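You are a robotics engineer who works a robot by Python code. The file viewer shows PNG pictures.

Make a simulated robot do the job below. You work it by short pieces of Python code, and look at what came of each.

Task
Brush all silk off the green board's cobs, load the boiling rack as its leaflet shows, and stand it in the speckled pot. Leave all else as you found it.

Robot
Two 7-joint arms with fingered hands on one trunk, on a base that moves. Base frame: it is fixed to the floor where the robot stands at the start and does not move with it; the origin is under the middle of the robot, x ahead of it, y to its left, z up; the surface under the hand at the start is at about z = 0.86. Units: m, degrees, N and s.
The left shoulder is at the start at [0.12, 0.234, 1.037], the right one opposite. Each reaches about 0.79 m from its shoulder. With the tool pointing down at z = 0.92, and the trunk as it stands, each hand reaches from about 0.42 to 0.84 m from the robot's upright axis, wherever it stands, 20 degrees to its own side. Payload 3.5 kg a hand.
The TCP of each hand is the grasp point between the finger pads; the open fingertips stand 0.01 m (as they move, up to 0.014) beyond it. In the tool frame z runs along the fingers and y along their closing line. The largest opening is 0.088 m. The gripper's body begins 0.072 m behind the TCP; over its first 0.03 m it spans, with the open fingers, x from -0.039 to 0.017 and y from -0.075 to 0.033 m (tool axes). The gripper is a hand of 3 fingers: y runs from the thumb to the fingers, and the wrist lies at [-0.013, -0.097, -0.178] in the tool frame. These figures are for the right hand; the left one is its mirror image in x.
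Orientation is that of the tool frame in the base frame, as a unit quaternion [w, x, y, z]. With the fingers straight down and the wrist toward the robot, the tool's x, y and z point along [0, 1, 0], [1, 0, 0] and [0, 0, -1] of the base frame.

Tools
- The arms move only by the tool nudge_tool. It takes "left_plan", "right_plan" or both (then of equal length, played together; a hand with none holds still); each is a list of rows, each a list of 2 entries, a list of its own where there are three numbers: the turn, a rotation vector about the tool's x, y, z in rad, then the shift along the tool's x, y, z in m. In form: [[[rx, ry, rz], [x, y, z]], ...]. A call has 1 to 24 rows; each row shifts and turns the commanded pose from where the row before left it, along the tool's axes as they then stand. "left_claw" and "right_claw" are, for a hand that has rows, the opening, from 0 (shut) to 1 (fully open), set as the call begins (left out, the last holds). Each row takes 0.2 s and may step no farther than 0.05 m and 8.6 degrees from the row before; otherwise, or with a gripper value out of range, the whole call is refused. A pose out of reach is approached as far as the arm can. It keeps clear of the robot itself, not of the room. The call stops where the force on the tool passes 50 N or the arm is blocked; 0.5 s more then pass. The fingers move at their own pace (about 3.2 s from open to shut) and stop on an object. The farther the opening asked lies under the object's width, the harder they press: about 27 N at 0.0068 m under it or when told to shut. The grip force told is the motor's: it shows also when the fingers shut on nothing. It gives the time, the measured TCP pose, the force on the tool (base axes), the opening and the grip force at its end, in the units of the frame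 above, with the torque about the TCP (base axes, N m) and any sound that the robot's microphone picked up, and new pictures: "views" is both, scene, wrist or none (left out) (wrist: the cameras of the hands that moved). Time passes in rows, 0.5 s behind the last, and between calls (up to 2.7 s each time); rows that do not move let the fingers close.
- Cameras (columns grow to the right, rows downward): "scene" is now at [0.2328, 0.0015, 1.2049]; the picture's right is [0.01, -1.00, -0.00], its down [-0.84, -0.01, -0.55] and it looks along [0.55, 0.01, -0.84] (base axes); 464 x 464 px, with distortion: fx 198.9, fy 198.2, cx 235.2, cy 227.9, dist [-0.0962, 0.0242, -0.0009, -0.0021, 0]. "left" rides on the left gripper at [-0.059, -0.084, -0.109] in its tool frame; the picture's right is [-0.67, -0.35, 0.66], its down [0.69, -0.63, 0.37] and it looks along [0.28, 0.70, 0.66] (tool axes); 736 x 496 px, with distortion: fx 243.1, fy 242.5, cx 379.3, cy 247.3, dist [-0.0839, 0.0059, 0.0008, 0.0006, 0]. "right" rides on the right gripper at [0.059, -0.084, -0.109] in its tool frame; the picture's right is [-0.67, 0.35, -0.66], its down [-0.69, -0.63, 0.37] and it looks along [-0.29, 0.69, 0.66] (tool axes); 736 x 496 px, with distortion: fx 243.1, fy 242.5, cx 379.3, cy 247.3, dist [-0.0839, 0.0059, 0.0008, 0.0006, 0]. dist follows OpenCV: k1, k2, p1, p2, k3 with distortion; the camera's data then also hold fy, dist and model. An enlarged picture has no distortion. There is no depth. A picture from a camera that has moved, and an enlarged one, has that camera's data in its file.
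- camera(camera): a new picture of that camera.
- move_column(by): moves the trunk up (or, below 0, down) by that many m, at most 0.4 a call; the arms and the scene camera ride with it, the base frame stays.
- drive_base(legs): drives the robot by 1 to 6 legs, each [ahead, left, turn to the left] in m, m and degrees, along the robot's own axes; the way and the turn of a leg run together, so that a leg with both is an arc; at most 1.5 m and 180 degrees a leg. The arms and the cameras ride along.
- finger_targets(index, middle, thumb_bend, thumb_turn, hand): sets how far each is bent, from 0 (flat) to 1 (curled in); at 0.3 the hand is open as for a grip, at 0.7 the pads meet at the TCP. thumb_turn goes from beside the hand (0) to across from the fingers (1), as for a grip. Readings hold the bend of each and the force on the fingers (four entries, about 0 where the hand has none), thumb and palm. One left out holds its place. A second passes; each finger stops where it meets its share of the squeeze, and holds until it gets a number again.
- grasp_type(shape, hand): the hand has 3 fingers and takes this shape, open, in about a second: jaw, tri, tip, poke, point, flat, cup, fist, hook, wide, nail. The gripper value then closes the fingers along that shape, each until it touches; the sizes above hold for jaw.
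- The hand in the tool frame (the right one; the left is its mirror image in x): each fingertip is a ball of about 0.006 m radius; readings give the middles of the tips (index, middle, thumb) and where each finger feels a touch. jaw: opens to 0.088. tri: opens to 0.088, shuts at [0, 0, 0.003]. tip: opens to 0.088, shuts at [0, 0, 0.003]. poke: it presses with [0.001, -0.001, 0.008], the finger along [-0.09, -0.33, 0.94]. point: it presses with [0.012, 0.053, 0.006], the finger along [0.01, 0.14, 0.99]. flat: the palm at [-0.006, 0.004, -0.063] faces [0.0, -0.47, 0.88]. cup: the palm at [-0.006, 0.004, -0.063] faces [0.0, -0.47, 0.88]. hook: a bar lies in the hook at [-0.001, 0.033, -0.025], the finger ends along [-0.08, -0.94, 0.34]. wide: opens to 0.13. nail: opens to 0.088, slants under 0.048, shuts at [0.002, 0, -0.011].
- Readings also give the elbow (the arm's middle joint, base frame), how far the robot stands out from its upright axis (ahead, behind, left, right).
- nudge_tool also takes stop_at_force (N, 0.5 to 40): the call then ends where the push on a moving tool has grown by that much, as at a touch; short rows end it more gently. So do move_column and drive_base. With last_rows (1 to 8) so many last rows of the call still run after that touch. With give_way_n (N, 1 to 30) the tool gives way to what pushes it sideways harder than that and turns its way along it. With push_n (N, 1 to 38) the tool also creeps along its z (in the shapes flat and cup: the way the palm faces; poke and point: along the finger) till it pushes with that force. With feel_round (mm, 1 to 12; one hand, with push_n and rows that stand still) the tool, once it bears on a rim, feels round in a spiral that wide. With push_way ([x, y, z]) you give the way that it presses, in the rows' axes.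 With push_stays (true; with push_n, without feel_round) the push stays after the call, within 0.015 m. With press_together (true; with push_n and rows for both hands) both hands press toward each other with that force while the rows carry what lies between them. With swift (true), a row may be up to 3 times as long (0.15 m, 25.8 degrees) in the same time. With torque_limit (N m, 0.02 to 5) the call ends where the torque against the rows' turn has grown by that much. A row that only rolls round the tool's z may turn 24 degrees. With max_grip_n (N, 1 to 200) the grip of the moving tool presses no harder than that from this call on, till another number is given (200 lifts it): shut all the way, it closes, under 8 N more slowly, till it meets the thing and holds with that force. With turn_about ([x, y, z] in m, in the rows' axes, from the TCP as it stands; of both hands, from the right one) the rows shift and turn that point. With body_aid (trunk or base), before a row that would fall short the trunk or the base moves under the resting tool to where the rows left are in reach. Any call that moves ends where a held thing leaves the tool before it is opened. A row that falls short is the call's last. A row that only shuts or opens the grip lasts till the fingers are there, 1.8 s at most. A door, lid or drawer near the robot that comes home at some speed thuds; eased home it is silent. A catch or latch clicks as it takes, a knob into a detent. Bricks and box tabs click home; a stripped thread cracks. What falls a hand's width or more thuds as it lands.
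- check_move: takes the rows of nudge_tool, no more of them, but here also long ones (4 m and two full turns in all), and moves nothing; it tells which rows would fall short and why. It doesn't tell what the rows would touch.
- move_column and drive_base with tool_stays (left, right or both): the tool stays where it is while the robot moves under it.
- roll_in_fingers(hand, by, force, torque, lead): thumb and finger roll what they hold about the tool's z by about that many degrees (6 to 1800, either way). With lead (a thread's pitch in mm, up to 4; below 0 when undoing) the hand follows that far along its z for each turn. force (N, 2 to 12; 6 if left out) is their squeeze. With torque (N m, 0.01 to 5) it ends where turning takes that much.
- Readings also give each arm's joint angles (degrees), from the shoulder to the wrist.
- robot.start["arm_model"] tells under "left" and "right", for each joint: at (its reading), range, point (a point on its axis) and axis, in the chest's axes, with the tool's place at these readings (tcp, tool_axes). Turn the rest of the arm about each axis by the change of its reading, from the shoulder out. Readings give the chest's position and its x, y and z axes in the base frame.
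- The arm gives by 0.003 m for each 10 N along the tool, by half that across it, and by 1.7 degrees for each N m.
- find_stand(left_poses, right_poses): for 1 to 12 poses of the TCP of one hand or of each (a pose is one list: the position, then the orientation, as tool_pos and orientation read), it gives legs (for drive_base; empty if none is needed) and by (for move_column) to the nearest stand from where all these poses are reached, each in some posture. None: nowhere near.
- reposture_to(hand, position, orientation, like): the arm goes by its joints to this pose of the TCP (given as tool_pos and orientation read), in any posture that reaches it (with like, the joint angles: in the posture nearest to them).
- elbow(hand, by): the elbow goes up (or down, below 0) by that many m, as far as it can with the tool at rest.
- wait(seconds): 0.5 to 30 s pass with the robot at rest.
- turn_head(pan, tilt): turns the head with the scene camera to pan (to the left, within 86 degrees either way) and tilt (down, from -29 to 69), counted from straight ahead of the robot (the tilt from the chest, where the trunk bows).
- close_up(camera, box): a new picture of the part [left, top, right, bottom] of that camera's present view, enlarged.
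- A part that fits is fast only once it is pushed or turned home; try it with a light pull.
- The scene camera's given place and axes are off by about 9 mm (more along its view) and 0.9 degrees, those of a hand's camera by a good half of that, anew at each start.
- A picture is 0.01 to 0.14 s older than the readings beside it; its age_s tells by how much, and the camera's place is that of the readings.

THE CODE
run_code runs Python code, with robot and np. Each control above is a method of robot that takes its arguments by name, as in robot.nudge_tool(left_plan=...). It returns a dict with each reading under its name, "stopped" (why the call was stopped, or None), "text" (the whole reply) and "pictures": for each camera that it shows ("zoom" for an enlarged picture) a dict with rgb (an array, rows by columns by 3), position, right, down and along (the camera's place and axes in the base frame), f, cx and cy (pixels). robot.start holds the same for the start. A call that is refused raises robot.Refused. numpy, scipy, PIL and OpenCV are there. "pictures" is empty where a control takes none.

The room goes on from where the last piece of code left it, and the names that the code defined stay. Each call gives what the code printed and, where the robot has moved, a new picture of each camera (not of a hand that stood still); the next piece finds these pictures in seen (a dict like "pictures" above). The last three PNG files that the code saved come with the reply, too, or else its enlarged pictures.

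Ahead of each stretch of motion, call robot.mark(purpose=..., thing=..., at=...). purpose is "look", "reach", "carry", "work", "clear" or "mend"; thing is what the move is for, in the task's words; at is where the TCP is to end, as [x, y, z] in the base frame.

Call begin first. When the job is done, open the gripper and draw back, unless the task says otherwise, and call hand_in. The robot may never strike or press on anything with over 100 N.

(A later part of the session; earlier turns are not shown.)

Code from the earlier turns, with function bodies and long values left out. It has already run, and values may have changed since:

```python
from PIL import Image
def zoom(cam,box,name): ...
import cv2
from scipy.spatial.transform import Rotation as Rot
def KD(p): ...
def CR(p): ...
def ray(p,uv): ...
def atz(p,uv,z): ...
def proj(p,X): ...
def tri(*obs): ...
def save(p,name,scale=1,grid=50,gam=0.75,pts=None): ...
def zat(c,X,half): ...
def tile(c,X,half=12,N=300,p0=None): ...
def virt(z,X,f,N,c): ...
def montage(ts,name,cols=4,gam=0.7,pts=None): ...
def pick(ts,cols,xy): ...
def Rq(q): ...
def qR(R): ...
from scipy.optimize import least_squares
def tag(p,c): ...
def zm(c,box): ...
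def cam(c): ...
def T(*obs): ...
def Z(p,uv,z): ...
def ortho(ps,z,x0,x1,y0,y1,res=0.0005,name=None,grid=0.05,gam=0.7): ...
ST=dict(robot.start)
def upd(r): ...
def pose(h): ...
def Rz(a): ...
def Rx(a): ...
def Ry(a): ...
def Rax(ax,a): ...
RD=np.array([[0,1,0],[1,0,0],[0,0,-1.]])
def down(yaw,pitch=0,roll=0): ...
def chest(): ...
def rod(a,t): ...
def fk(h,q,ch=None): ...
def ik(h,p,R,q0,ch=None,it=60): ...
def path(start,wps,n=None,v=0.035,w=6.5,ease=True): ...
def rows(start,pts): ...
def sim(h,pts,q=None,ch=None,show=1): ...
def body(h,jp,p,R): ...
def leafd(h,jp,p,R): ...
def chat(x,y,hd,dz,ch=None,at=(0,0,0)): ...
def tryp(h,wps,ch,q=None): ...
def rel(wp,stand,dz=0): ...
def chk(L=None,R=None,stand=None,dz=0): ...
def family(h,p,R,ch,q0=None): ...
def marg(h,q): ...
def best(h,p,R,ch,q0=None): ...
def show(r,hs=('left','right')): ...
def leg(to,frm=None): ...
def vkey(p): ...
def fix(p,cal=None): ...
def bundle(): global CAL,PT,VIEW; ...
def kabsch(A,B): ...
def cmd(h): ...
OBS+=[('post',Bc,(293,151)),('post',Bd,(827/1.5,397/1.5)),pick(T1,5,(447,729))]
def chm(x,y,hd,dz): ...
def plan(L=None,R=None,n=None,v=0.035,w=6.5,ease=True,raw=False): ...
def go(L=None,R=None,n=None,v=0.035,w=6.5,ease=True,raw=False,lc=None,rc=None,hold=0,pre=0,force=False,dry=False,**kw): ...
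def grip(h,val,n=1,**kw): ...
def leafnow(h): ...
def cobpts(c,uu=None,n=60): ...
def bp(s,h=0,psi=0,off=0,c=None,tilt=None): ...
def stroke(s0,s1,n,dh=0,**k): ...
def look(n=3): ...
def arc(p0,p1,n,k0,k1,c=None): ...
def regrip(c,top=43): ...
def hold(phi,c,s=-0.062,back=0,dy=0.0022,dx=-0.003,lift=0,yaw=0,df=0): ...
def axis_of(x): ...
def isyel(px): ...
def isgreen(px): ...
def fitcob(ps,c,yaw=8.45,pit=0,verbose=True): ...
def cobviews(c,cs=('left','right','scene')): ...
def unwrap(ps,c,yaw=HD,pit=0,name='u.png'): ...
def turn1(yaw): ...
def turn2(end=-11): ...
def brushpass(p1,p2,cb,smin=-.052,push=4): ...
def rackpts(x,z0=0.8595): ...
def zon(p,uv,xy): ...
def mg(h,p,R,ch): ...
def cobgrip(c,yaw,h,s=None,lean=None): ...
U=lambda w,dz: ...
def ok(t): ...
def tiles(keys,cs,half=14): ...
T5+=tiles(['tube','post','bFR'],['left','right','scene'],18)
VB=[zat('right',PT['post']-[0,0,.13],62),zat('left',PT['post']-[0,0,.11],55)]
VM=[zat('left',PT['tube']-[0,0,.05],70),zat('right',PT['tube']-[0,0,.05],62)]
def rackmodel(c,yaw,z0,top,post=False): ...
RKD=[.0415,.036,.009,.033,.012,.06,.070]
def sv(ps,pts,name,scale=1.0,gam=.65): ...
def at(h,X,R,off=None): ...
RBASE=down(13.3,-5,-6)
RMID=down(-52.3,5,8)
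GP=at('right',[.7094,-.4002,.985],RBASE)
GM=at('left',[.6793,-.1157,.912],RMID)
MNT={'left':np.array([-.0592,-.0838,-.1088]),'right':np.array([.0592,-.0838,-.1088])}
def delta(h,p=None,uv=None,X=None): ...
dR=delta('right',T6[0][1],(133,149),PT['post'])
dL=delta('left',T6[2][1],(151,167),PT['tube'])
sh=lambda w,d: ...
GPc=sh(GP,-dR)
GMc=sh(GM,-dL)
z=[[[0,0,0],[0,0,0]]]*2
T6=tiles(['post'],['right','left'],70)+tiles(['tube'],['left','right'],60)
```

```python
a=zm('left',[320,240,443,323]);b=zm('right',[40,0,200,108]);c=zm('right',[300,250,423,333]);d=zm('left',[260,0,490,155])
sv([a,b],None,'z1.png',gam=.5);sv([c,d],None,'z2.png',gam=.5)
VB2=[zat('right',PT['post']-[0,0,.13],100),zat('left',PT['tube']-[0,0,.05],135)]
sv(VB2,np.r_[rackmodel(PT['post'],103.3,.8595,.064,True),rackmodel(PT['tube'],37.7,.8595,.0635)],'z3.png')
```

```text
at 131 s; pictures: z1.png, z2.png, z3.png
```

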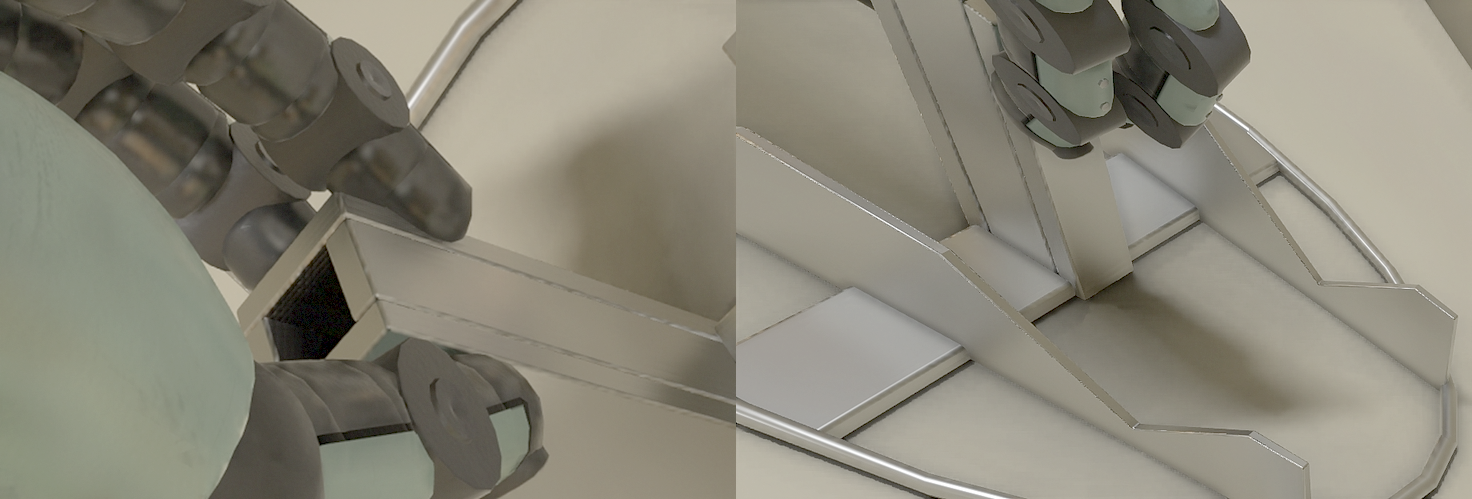

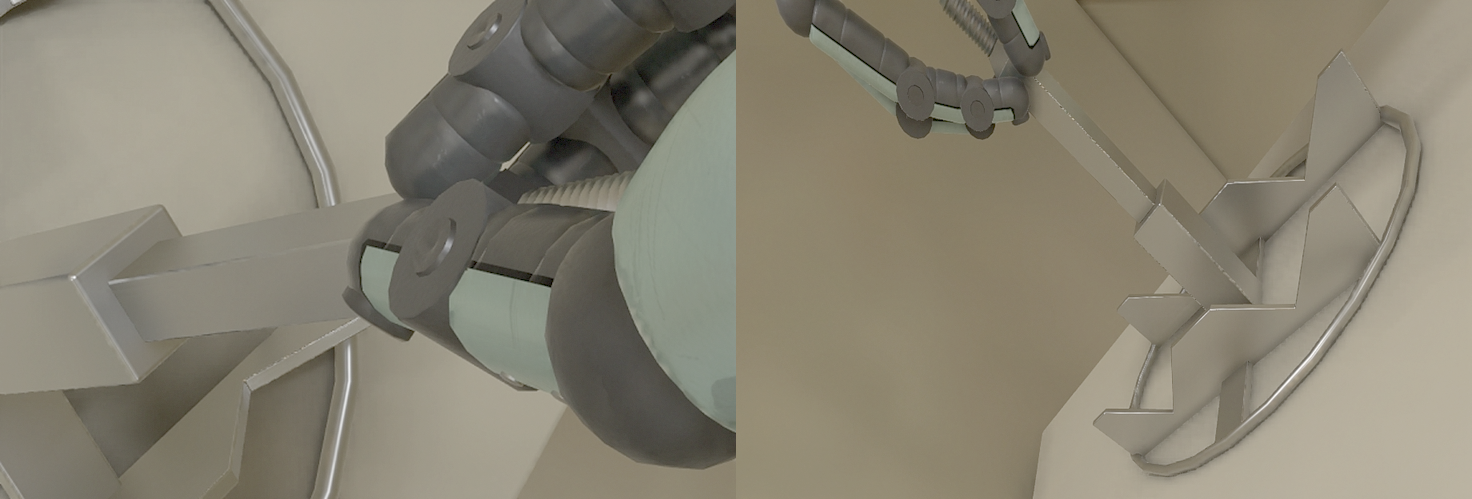

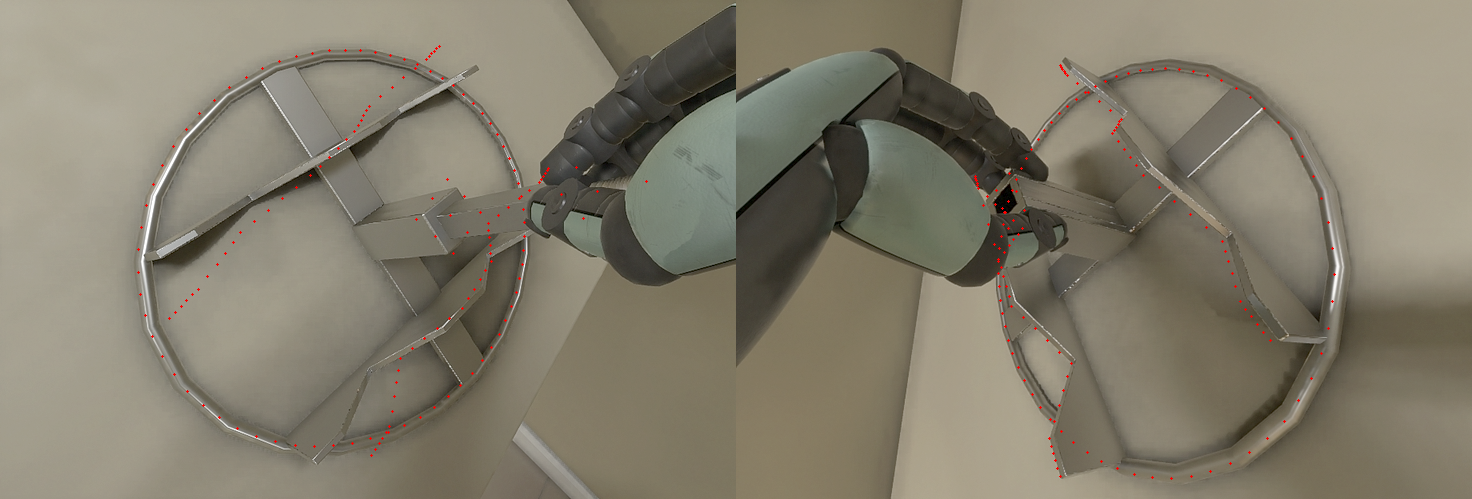

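```python
LOC=rackpts([0,0,0]+RKD,0)-[.0015,0,0]
def fitrigid(obs,p0,yaw0,free=True):
    rr=[(fix(p)['position'],ray(fix(p),uv),np.array(X,float)) for p,X,uv in obs]
    def RT(x): return Rot.from_rotvec([x[3],x[4],0]).as_matrix()@Rz(np.degrees(x[5]))
    def res(x): return np.r_[np.concatenate([np.cross(RT(x)@X+x[:3]-o,d) for o,d,X in rr]),(0 if free else 10)*np.r_[x[2]-p0[2],x[3:5]]]
    s=least_squares(res,np.r_[p0,0,0,np.radians(yaw0)]);x=s.x
    print('pos',x[:3],'tilt',np.degrees(x[3:5]).round(1),'yaw',np.degrees(x[5]).round(1),'res',np.abs(s.fun).max().round(4));return x[:3],RT(x)
ob=[(VB2[0],LOC[j,i],uv) for j,i,uv in [(0,0,(476,68)),(0,7,(157,255)),(1,7,(316,461)),(1,5,(368,370))]]
ob+=[(d,LOC[0,i],uv) for i,uv in enumerate([(358,420),(371,409),(436,411),(440,343),(474,309),(560,307),(573,207),(598,184)])]
ob+=[(d,LOC[1,i],uv) for i,uv in zip([0,1,4,5,6,7],[(383,305),(391,296),(491,182),(568,179),(581,82),(604,50)])]
pb,Rb_=fitrigid(ob,[.709,-.4,.8595],85)
p,R=pose('right');print([(R.T@(pb+Rb_@[a*.005,b*.005,.126]-p)).round(4) for a,b in [(0,0),(1,1),(1,-1),(-1,-1),(-1,1)]])
```

```text
pos [ 0.7087 -0.4021  0.8584] tilt [-0.2 -0.3] yaw 88.8 res 0.0018
[array([-0.0047,  0.0035,  0.0051]), array([ 0.0014, -0.    ,  0.0048]), array([-0.0012,  0.0096,  0.0042]), array([-0.0108,  0.0071,  0.0054]), array([-0.0082, -0.0026,  0.006 ])]
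at 131 s; pictures: none, as the robot has not moved
```

```python
robot.mark(purpose='mend',thing='base of the boiling rack',at=GP[0].tolist())
s=cmd('right');RBASE=Rz(-14)@s[1];tgt=(s[0]+s[1]@[-.003,.0028,0.001],RBASE)
go(R=[tgt],n=3,pre=3,rc=.3)
a=zm('right',[300,250,423,333]);b=zm('left',[260,0,490,155])
ft=np.array(ST['right_fingertips']);print(ft)
T6=tiles(['post'],['right'],70)
sv([a,b],None,'z2.png',gam=.5)
VB2=[zat('right',PT['post']-[0,0,.13],100)]
sv(VB2,rackmodel(pb,88.8,.8595,.064,True),'z3.png',1.5)
p,R=pose('right');c=cam('right');print(R.T@(pb+[0,0,.126]-p),R.T@(pb+[0,0,.126]-c['position'])+MNT['right'])
```

```text
t 133.1 stopped None base [0.0316, -0.2307, 8.6] chest [0.0398, -0.2312, 1.1733]
r [0.7077, -0.402, 0.9877] [0.005, 0.707, 0.704, -0.067] F [-0.2, -0.1, -0.3] T [0.0, 0.0, 0.03] gap 0.024 g 0.1 [0.1, 0.0, 0.0, 0.0, 0.0, 0.0] q [97.1, 57.7, -94.5, 77.2, -124.6, 69.7, -143.8] elb [0.4033, -0.5748, 1.2398]
  > left_touch: [[-0.0024, 0.0094, 0.003], [0.0079, 0.0093, 0.0036], [0.0002, -0.0093, 0.0017]]
  > right joints allow a turn about the tool's z of: [80.0, -20.0]
[[ 0.0053  0.0186  0.0042]
 [-0.0103  0.019   0.0041]
 [-0.0005 -0.0199  0.0033]]
[0.0002 0.0013 0.0032] [-0.0019 -0.0003  0.0038]
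at 133 s; pictures: scene, right, z2.png, z3.png
```

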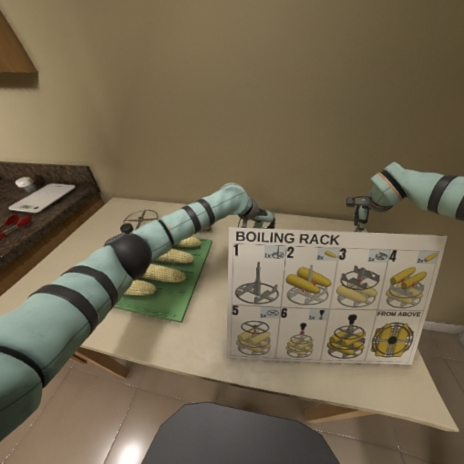

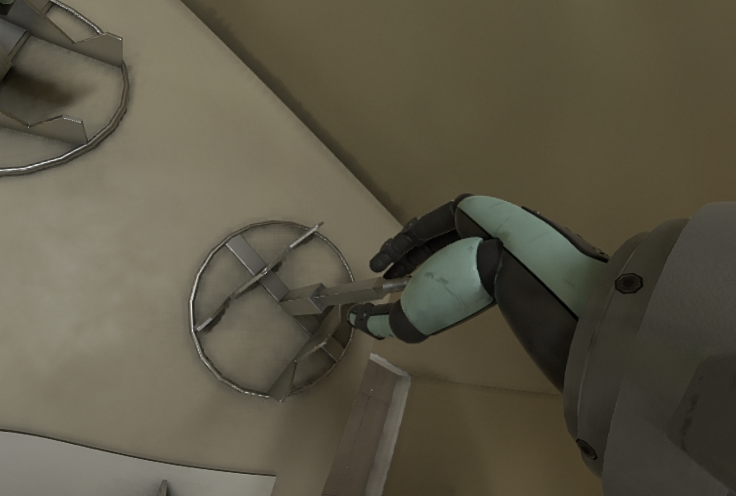

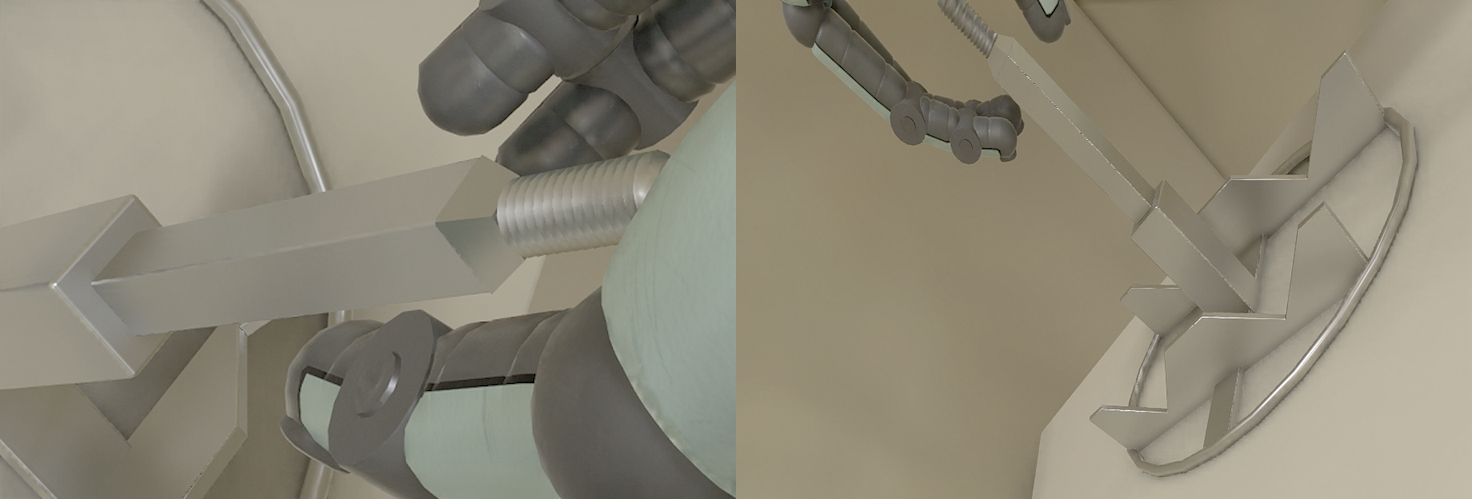

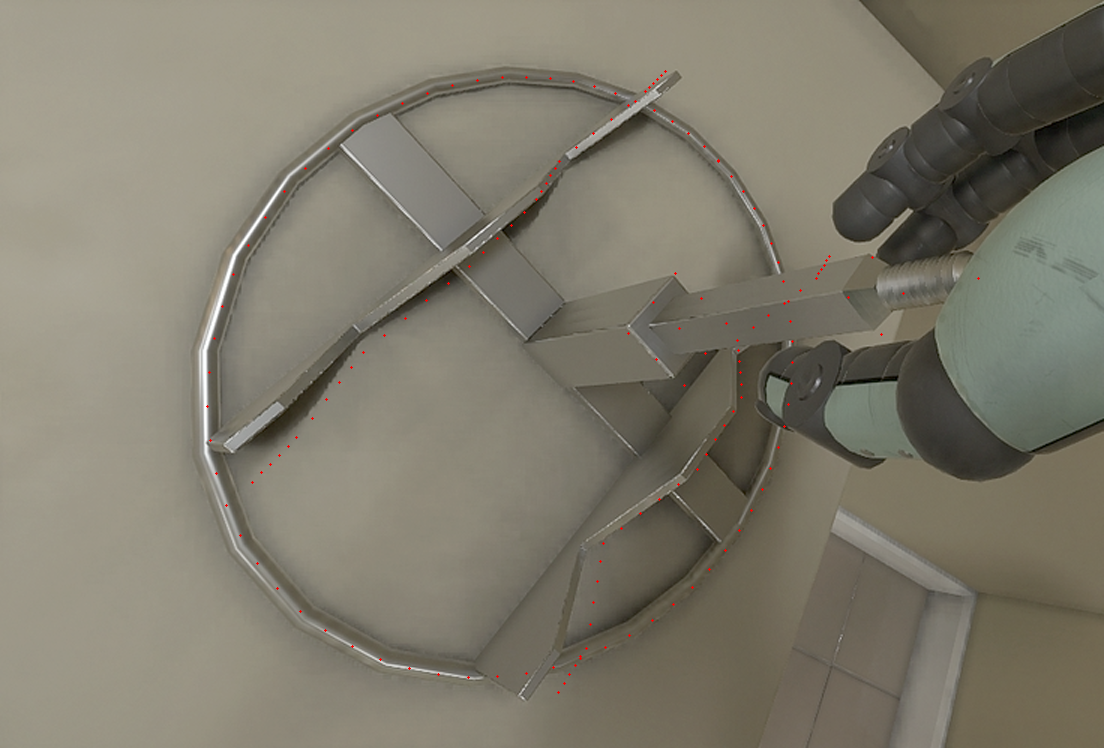

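```python
Xi=T((a,(466,88)),(b,(264,135)));Xt=T((a,(342,372)),(b,(311,24)));Xp=T((a,(514,215)),(b,(250,47)));print(Xi,Xt,Xp)
for X,f_ in [(Xi,ft[0]),(Xt,ft[2])]: print(R.T@(Xp[0]-[0,0,.0135]-X[0])+f_)
def toolcam(p,h):
    "the picture's camera in the tool frame"
    q=fix(dict(p,position=p['position']+1e-3));R=pose(h)[1];o=dict(q)
    o['position']=MNT[h]+R.T@(q['position']-p['position']-1e-3)
    for k in ['right','down','along']:o[k]=R.T@q[k]
    return o
print(proj(toolcam(a,'right'),ft))
```

```text
(array([ 0.726, -0.396,  0.983]), [0.0002, 0.0002]) (array([ 0.6888, -0.3986,  0.9855]), [0.0001, 0.0001]) (array([ 0.7078, -0.3989,  0.9988]), [0.0009, 0.0009])
[0.0022 0.0003 0.0038]
[-0.0008 -0.0009  0.0019]
[[459.5901  74.6022]
 [550.0667 160.1111]
 [363.2621 378.5831]]
at 133 s; pictures: none, as the robot has not moved
```

```python
s=cmd('right');RBASE=Rz(-4.5)@s[1]
go(R=[(s[0]+s[1]@[.0012,0,0.001],RBASE)],n=2,hold=5,rc=0,max_grip_n=20);print(ST['right_fingertips'])
a=zm('right',[300,250,423,333]);b=zm('left',[260,0,490,155]);sv([a,b],None,'z2.png',gam=.5)
VB2=[zat('right',PT['post']-[0,0,.13],100)]
sv(VB2,rackmodel(pb,84,.8595,.064,True),'z3.png',1.5)
```

```text
t 134.8 stopped None base [0.0316, -0.2307, 8.6] chest [0.04, -0.2314, 1.1733]
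r [0.7091, -0.3997, 0.9866] [0.004, 0.735, 0.674, -0.07] F [-0.2, -0.4, -0.2] T [0.0, -0.09, -0.06] gap 0.0035 g 19.7 [14.9, 3.9, 0.1, 0.1, 16.2, 0.0] q [97.7, 56.3, -95.5, 76.3, -126.3, 72.4, -139.7] elb [0.4089, -0.5637, 1.2397]
  > left_mean force: [0.23, 0.07, -0.14]
  > left_touch: [[-0.003, 0.009, 0.0034], [0.0078, 0.009, 0.0029], [0.0, -0.0099, 0.0019]]
  > right_mean force: [0.06, -0.13, 0.1]
  > right_touch: [[0.0049, 0.0058, 0.0036], [-0.0046, 0.0038, -0.0004], [0.0008, -0.0035, 0.0011]]
  > right joints allow a turn about the tool's z of: [70.0, -20.0]
[[0.0053, 0.0094, 0.0042], [-0.0091, 0.0031, 0.0015], [0.0003, -0.0085, 0.0017]]
at 135 s; pictures: scene, right, z2.png, z3.png
```

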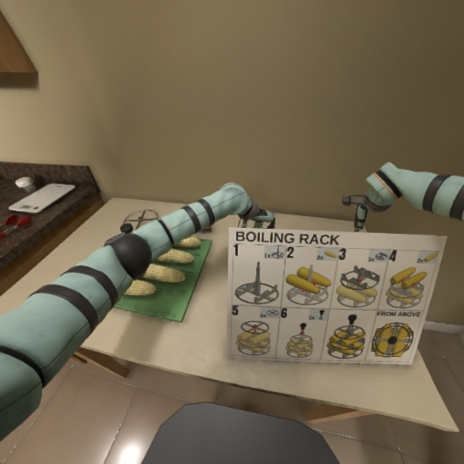

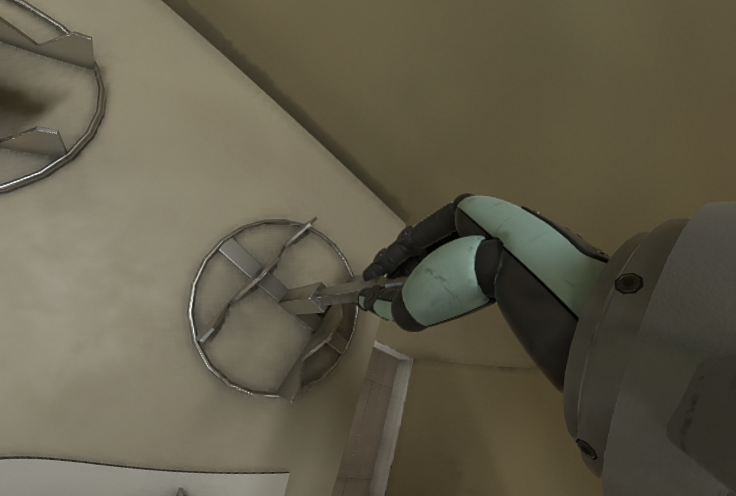

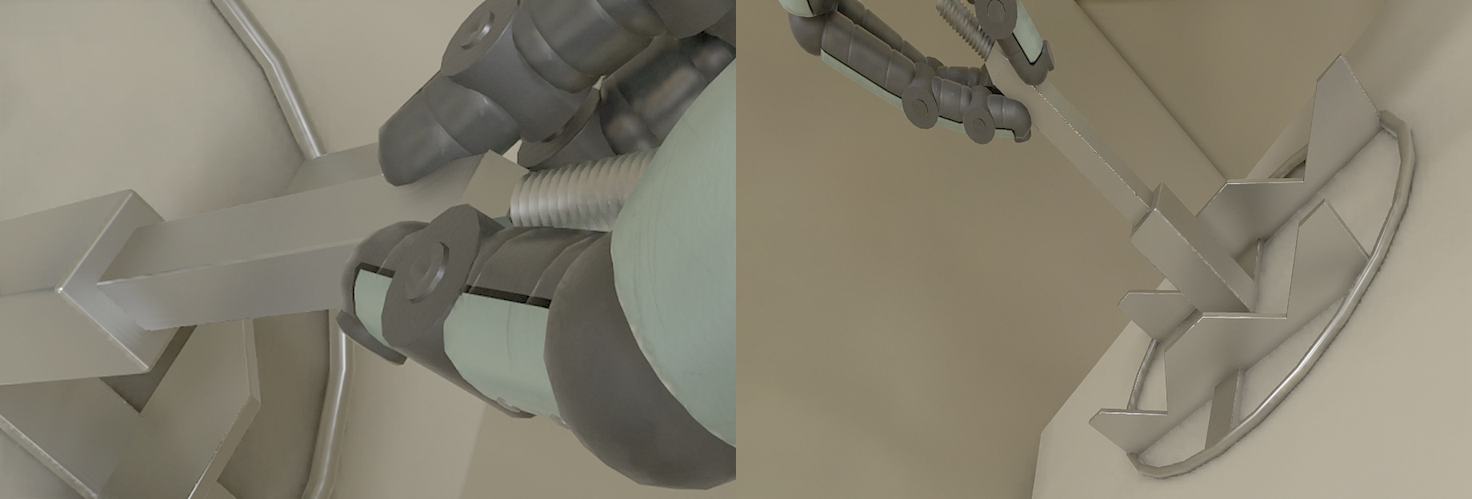

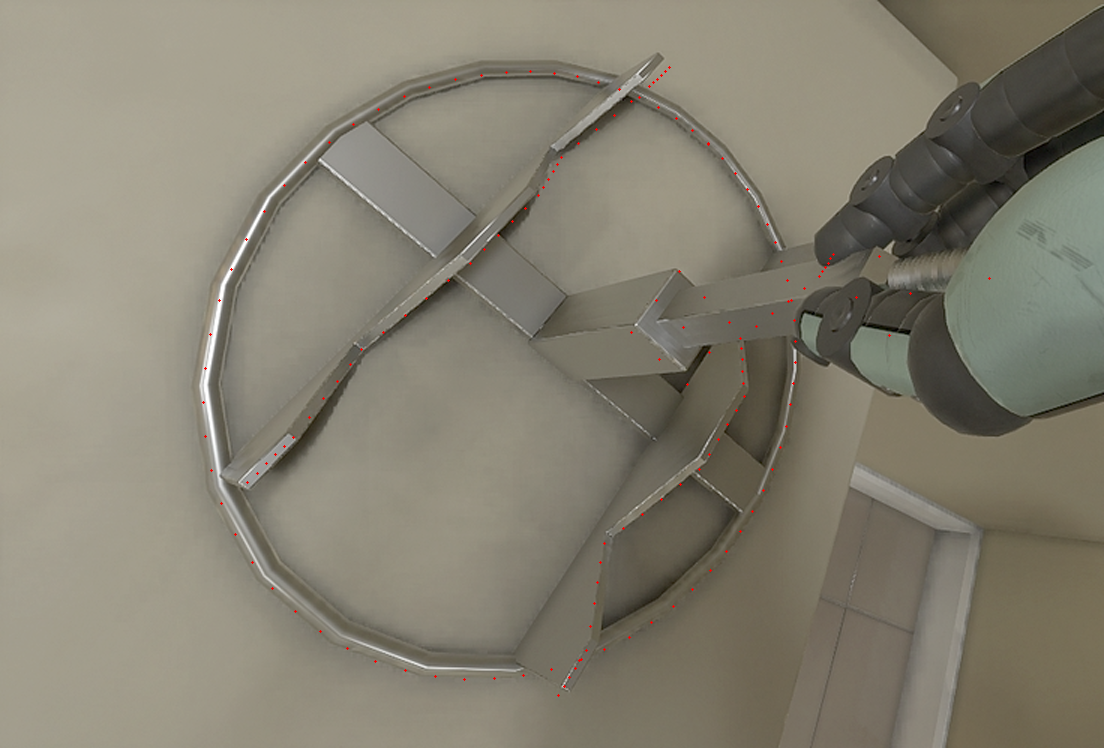

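```python
C=np.array([0.39,0.405,0.8595])
robot.mark(purpose='carry',thing='base and second tier of the boiling rack',at=[0.39,0.405,0.988])
sl=cmd('left');sr=cmd('right');GMh=sl;GPh=sr;H0={h:cam(h) for h in ['left','right']};ML0=toolcam(H0['left'],'left')
go(L=[U(sl,.04),([.64,-.05,1.02],Rz(-8)@sl[1]),([.56,.08,1.08],Rz(-30)@sl[1])],R=[U(sr,.03),([.675,-.36,1.11],sr[1])],v=.028)
print(leafnow('left'),leafnow('right'))
H1={h:cam(h) for h in H0}
Image.fromarray(np.vstack([np.hstack([cv2.resize(H[h]['rgb'][190:460,x0:x0+280],None,fx=2,fy=2,interpolation=cv2.INTER_CUBIC) for H in [H0,H1]]) for h,x0 in [('left',320),('right',170)]])).save('z1.png')
```

```text
t 138.2 stopped None base [0.0316, -0.2307, 8.6] chest [0.0407, -0.2308, 1.1734]
l [0.5592, 0.0775, 1.0798] [0.039, 0.994, 0.07, 0.071] F [-0.7, -0.8, -1.0] T [-0.01, 0.02, 0.0] gap 0.0128 g 27.1 [15.9, 9.9, 0.0, 0.0, 25.9, 0.1] q [70.9, 57.8, -35.3, 73.7, 142.0, -103.1, -31.0] elb [0.2616, 0.234, 1.1561]
r [0.6732, -0.3591, 1.1089] [0.005, 0.735, 0.675, -0.071] F [-0.3, -0.3, -2.2] T [0.02, -0.02, -0.01] gap 0.0035 g 19.7 [16.0, 1.5, 0.1, 0.1, 16.4, 0.1] q [113.1, 57.9, -95.7, 81.4, -122.1, 87.4, -145.3] elb [0.3917, -0.555, 1.311]
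  > left_touch: [[-0.0038, 0.0086, 0.0024], [0.0096, 0.0085, 0.0031], [0.0012, -0.01, 0.0031]]
  > right_touch: [[0.0066, 0.0058, 0.0043], [-0.0048, 0.0033, 0.001], [0.0019, -0.0034, 0.0011]]
  > left joints allow a turn about the tool's z of: [30.0, -160.0]
  > right joints allow a turn about the tool's z of: [80.0, -20.0]
0.158 0.105
at 138 s; pictures: scene, right, left, z1.png
```

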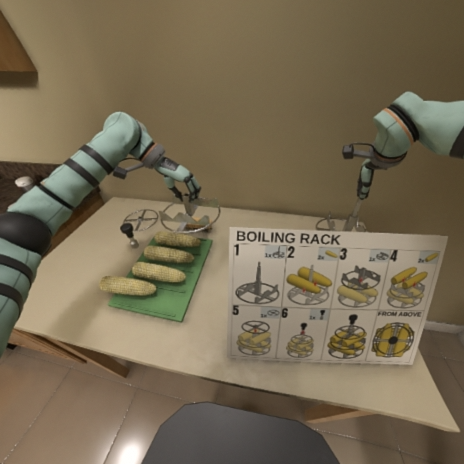

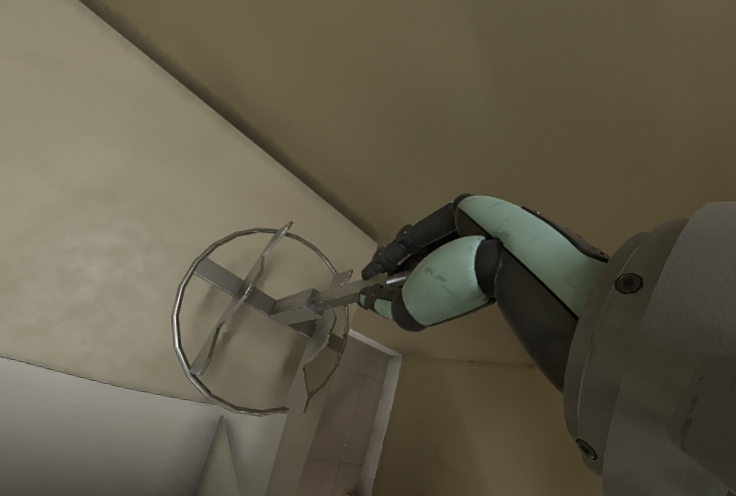

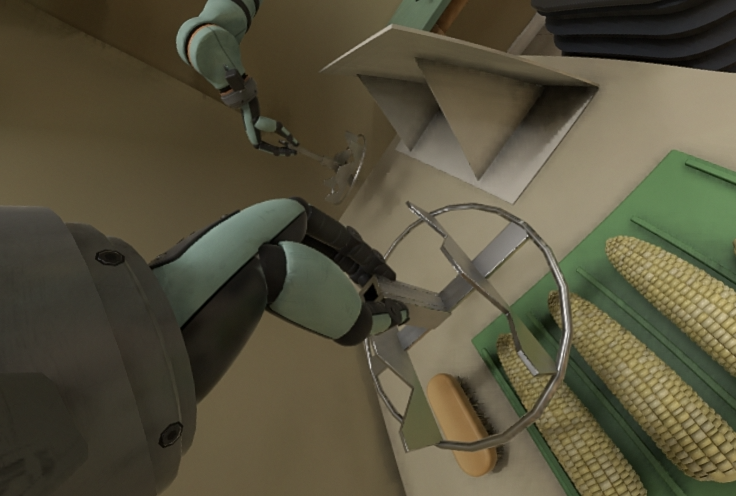

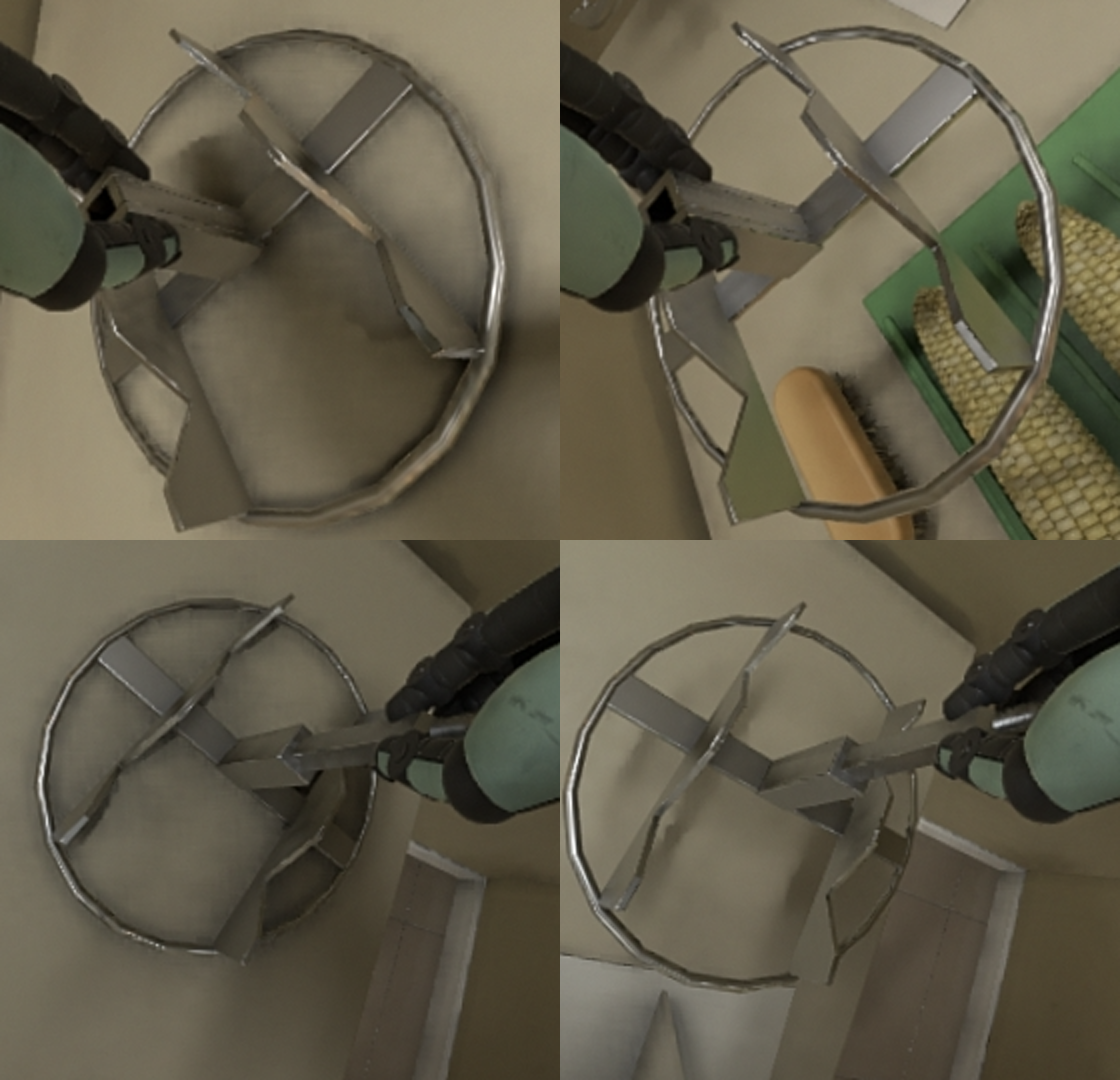

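```python
show(robot.drive_base(legs=[leg((-0.095,0.325,8.5))]))
VB3=[zat('right',pose('right')[0]-[0,0,.11],115),zat('left',pose('right')[0]-[0,0,.09],50),zat('scene',pose('right')[0]-[0,0,.09],42)]
sv(VB3[:2],None,'z1.png',gam=.55);sv(VB3[2:],None,'z2.png',2,gam=.55)
```

```text
t 141.5 stopped None base [-0.0841, 0.3037, 7.8] chest [-0.076, 0.3015, 1.1728]
l [0.4471, 0.6039, 1.0808] [0.04, 0.995, 0.063, 0.072] F [0.2, 0.8, -2.4] T [-0.01, -0.02, 0.02] gap 0.0128 g 27.3 [16.2, 9.2, 0.0, 0.0, 25.7, 0.0] q [70.9, 57.8, -35.3, 73.7, 142.0, -103.0, -31.0] elb [0.1488, 0.7667, 1.1568]
r [0.5568, 0.1636, 1.1088] [0.001, 0.74, 0.669, -0.069] F [0.3, -0.2, -2.6] T [-0.01, -0.02, 0.02] gap 0.0025 g 20.3 [17.3, 1.2, 0.0, 0.0, 17.1, 0.0] q [113.1, 58.0, -95.6, 81.3, -121.9, 87.3, -145.4] elb [0.2657, -0.0235, 1.3103]
  > left_touch: [[-0.0037, 0.01, 0.0035], [0.008, 0.0085, 0.0029], [-0.0003, -0.0095, 0.0021]]
  > right_touch: [[0.0052, 0.006, 0.0037], [-0.0035, 0.0021, 0.0019], [0.002, -0.0036, 0.0022]]
at 142 s; pictures: scene, right, left, z1.png, z2.png
```

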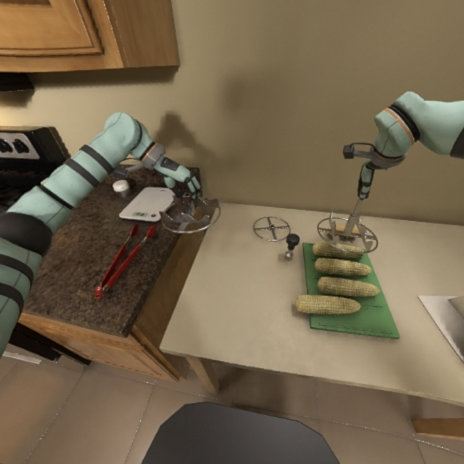

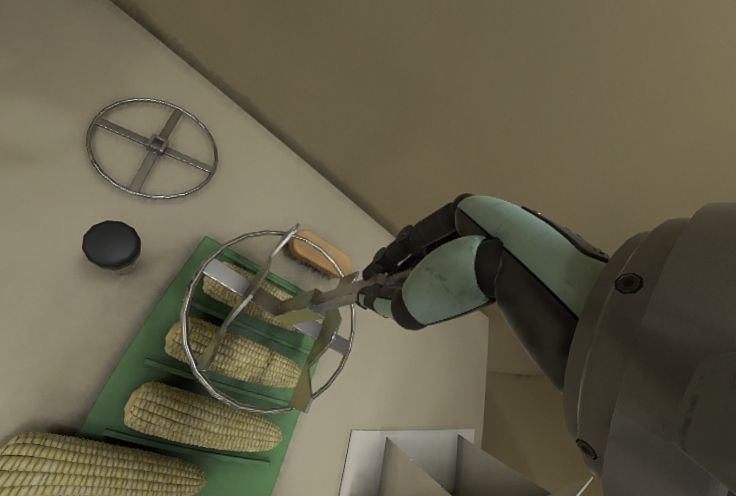

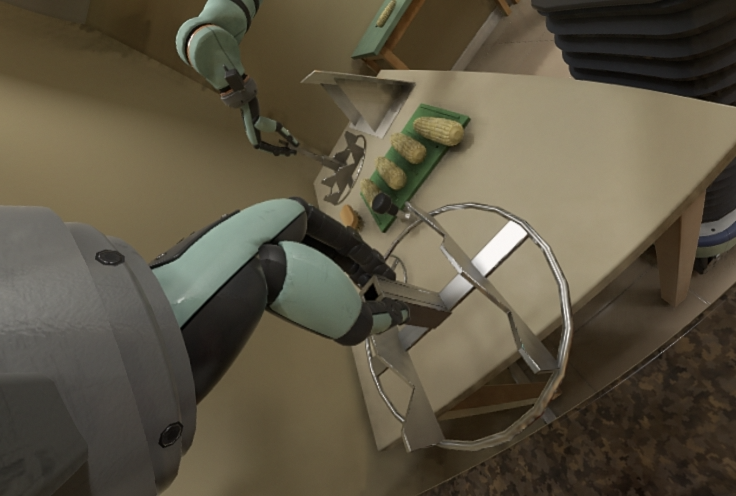

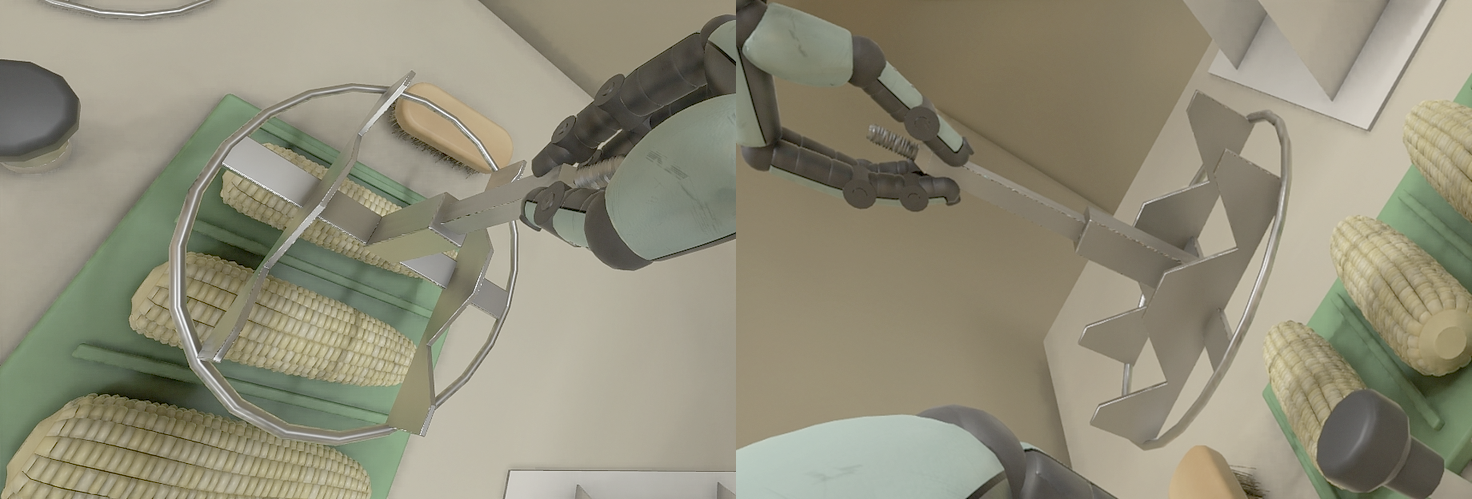

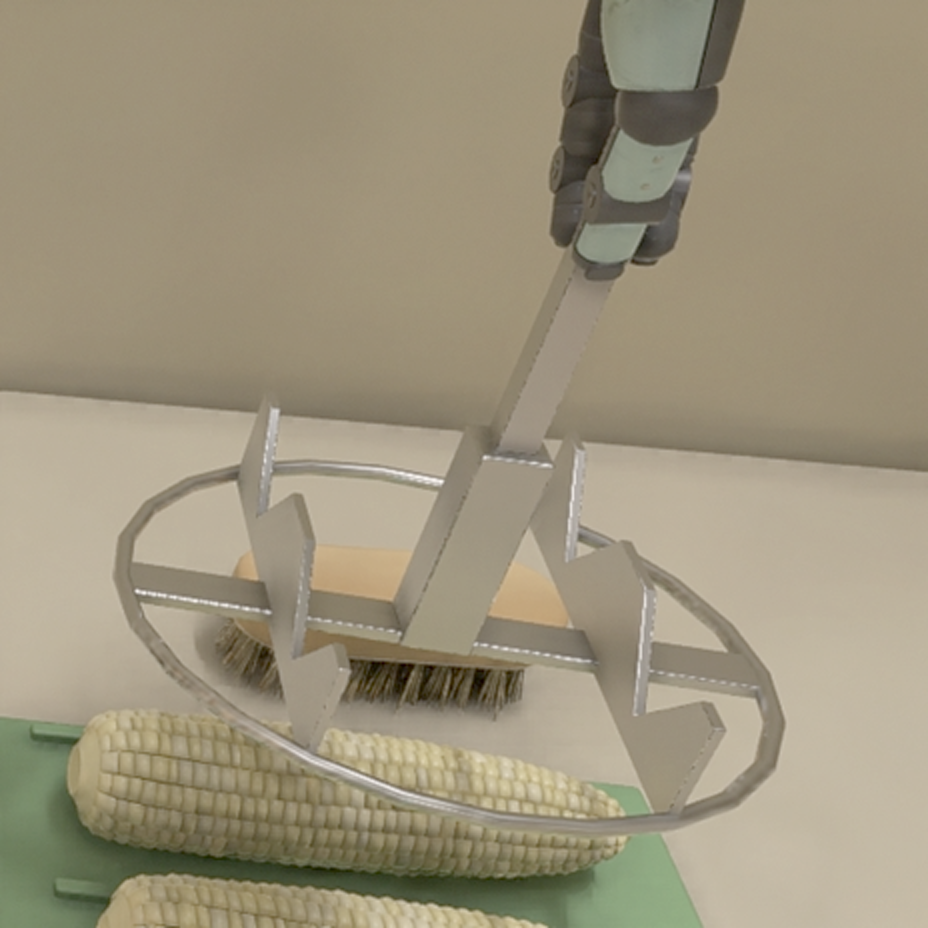

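```python
ob=[(VB3[2],LOC[0,i],np.array(uv)/2) for i,uv in zip([0,2,3,4,5,6,7],[(271,397),(263,515),(296,496),(308,545),(297,656),(338,644),(344,668)])]
ob+=[(VB3[2],LOC[1,i],np.array(uv)/2) for i,uv in zip([0,2,3,4,5,6,7],[(572,432),(570,561),(626,542),(649,590),(641,712),(707,704),(718,731)])]
ob+=[(VB3[1],LOC[j,i],uv) for j,i,uv in [(0,0,(353,423)),(0,2,(430,382)),(0,5,(502,247)),(0,7,(491,149)),(1,0,(342,339)),(1,7,(461,90))]]
ob+=[(VB3[0],LOC[j,i],uv) for j,i,uv in [(0,0,(412,72)),(0,7,(216,360)),(1,0,(523,161)),(1,7,(424,435))]]
pb,Rb_=fitrigid(ob,[.55,.17,.98],100)
def carry(h,po,Ro,pt,Rt):
    p,R=pose(h);p=(p+cmd(h)[0])/2;D=Rt@Ro.T;return np.array(pt)+D@(p-po),D@R
AL=-15;C=np.array([0.395,0.40,0.8595])
G=carry('right',pb,Rb_,C,Rz(AL+90));print(G[0],Rot.from_matrix(G[1]@RD.T).as_euler('ZYX',degrees=True))
W=[([.46,.33,1.125],Rot.from_matrix([pose('right')[1],G[1]]).mean().as_matrix()),U(G,.08),U(G,.012)]
print(chk(R=W+[G]));print(chk(R=W+[G],stand=(-.084+.015,.304,7.8),dz=-.045))
print(chk(L=[([.40,.66,1.08],pose('left')[1])]*4,R=W+[G]))
```

```text
pos [0.5445 0.1639 0.9834] tilt [-0.9  5.7] yaw 93.0 res 0.0022
[0.3939 0.3994 0.9858] [-23.9528  -0.3577  -4.4245]
every row is in reach
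every row is in reach
every row is in reach
at 142 s; pictures: scene
```

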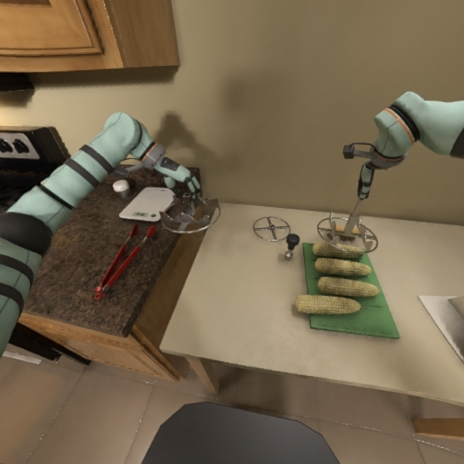

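```python
robot.mark(purpose='carry',thing='base of the boiling rack',at=G[0].tolist())
go(L=[([.45,.675,1.08],cmd('left')[1])],R=[([.48,.27,1.13],W[0][1]),U(G,.11),U(G,.007)])
go(R=[U(G,-.006)],n=3,stop_at_force=3)
VB3=[zat('right',C+[0,0,.02],115),zat('left',C+[0,0,.04],70),zat('scene',C+[0,0,.04],42)]
pts=rackmodel(C,AL+90,.8595,.064,True)
sv(VB3[:2],pts,'z1.png',gam=.55);sv(VB3[2:],pts,'z2.png',2,gam=.55)
```

```text
t 144.7 stopped None base [-0.0841, 0.3036, 7.8] chest [-0.077, 0.3061, 1.1722]
l [0.451, 0.6751, 1.0801] [0.04, 0.995, 0.063, 0.072] F [-0.6, -0.9, -2.2] T [0.0, 0.02, 0.01] gap 0.0129 g 26.7 [16.6, 8.2, 0.1, 0.0, 24.6, 0.0] q [72.3, 59.3, -34.5, 60.6, 147.9, -112.5, -37.8] elb [0.1474, 0.7682, 1.1689]
r [0.3925, 0.4005, 0.993] [0.024, 0.837, 0.546, -0.033] F [-0.5, 0.1, -3.0] T [-0.01, -0.03, -0.01] gap 0.0027 g 20.0 [17.3, 1.1, 0.0, 0.1, 16.8, 0.0] q [116.0, 19.5, -99.2, 88.3, -133.6, 107.1, -92.2] elb [0.2855, 0.1714, 1.2811]
  > left_touch: [[-0.0035, 0.0085, 0.0021], [0.0085, 0.0072, 0.002], [-0.0009, -0.0108, 0.0022]]
  > right_touch: [[0.0051, 0.0069, 0.0039], [-0.0042, 0.0026, 0.0019], [0.0017, -0.0042, 0.0021]]
  > left joints allow a turn about the tool's z of: [30.0, -170.0]
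  > right joints allow a turn about the tool's z of: [60.0, -90.0]
t 145.9 stopped stopped in row 3 (right hand): the force on the tool changed by as much as was asked; the commanded pose now lies on the row's line, as far along as the tool got base [-0.0841, 0.3036, 7.8] chest [-0.0774, 0.3044, 1.1704]
r [0.3924, 0.4016, 0.9851] [0.025, 0.837, 0.546, -0.033] F [0.0, -1.1, -2.4] T [0.02, -0.04, -0.01] gap 0.0028 g 20.0 [18.0, 1.0, 0.0, 0.0, 17.4, 0.1] q [115.2, 19.2, -98.8, 88.5, -134.8, 107.8, -91.9] elb [0.2859, 0.1724, 1.2751]
  > left_touch: [[-0.0045, 0.0089, 0.0028], [0.0085, 0.0079, 0.0014], [-0.0003, -0.0105, 0.0021]]
  > right_touch: [[0.0044, 0.0061, 0.0042], [-0.004, 0.0035, 0.0026], [0.002, -0.0039, 0.0019]]
  > right joints allow a turn about the tool's z of: [60.0, -90.0]
  > stopped in row 3 (right hand): the force on the tool changed by as much as was asked; the commanded pose now lies on the row's line, as far along as the tool got
at 146 s; pictures: scene, right, left, z1.png, z2.png
```

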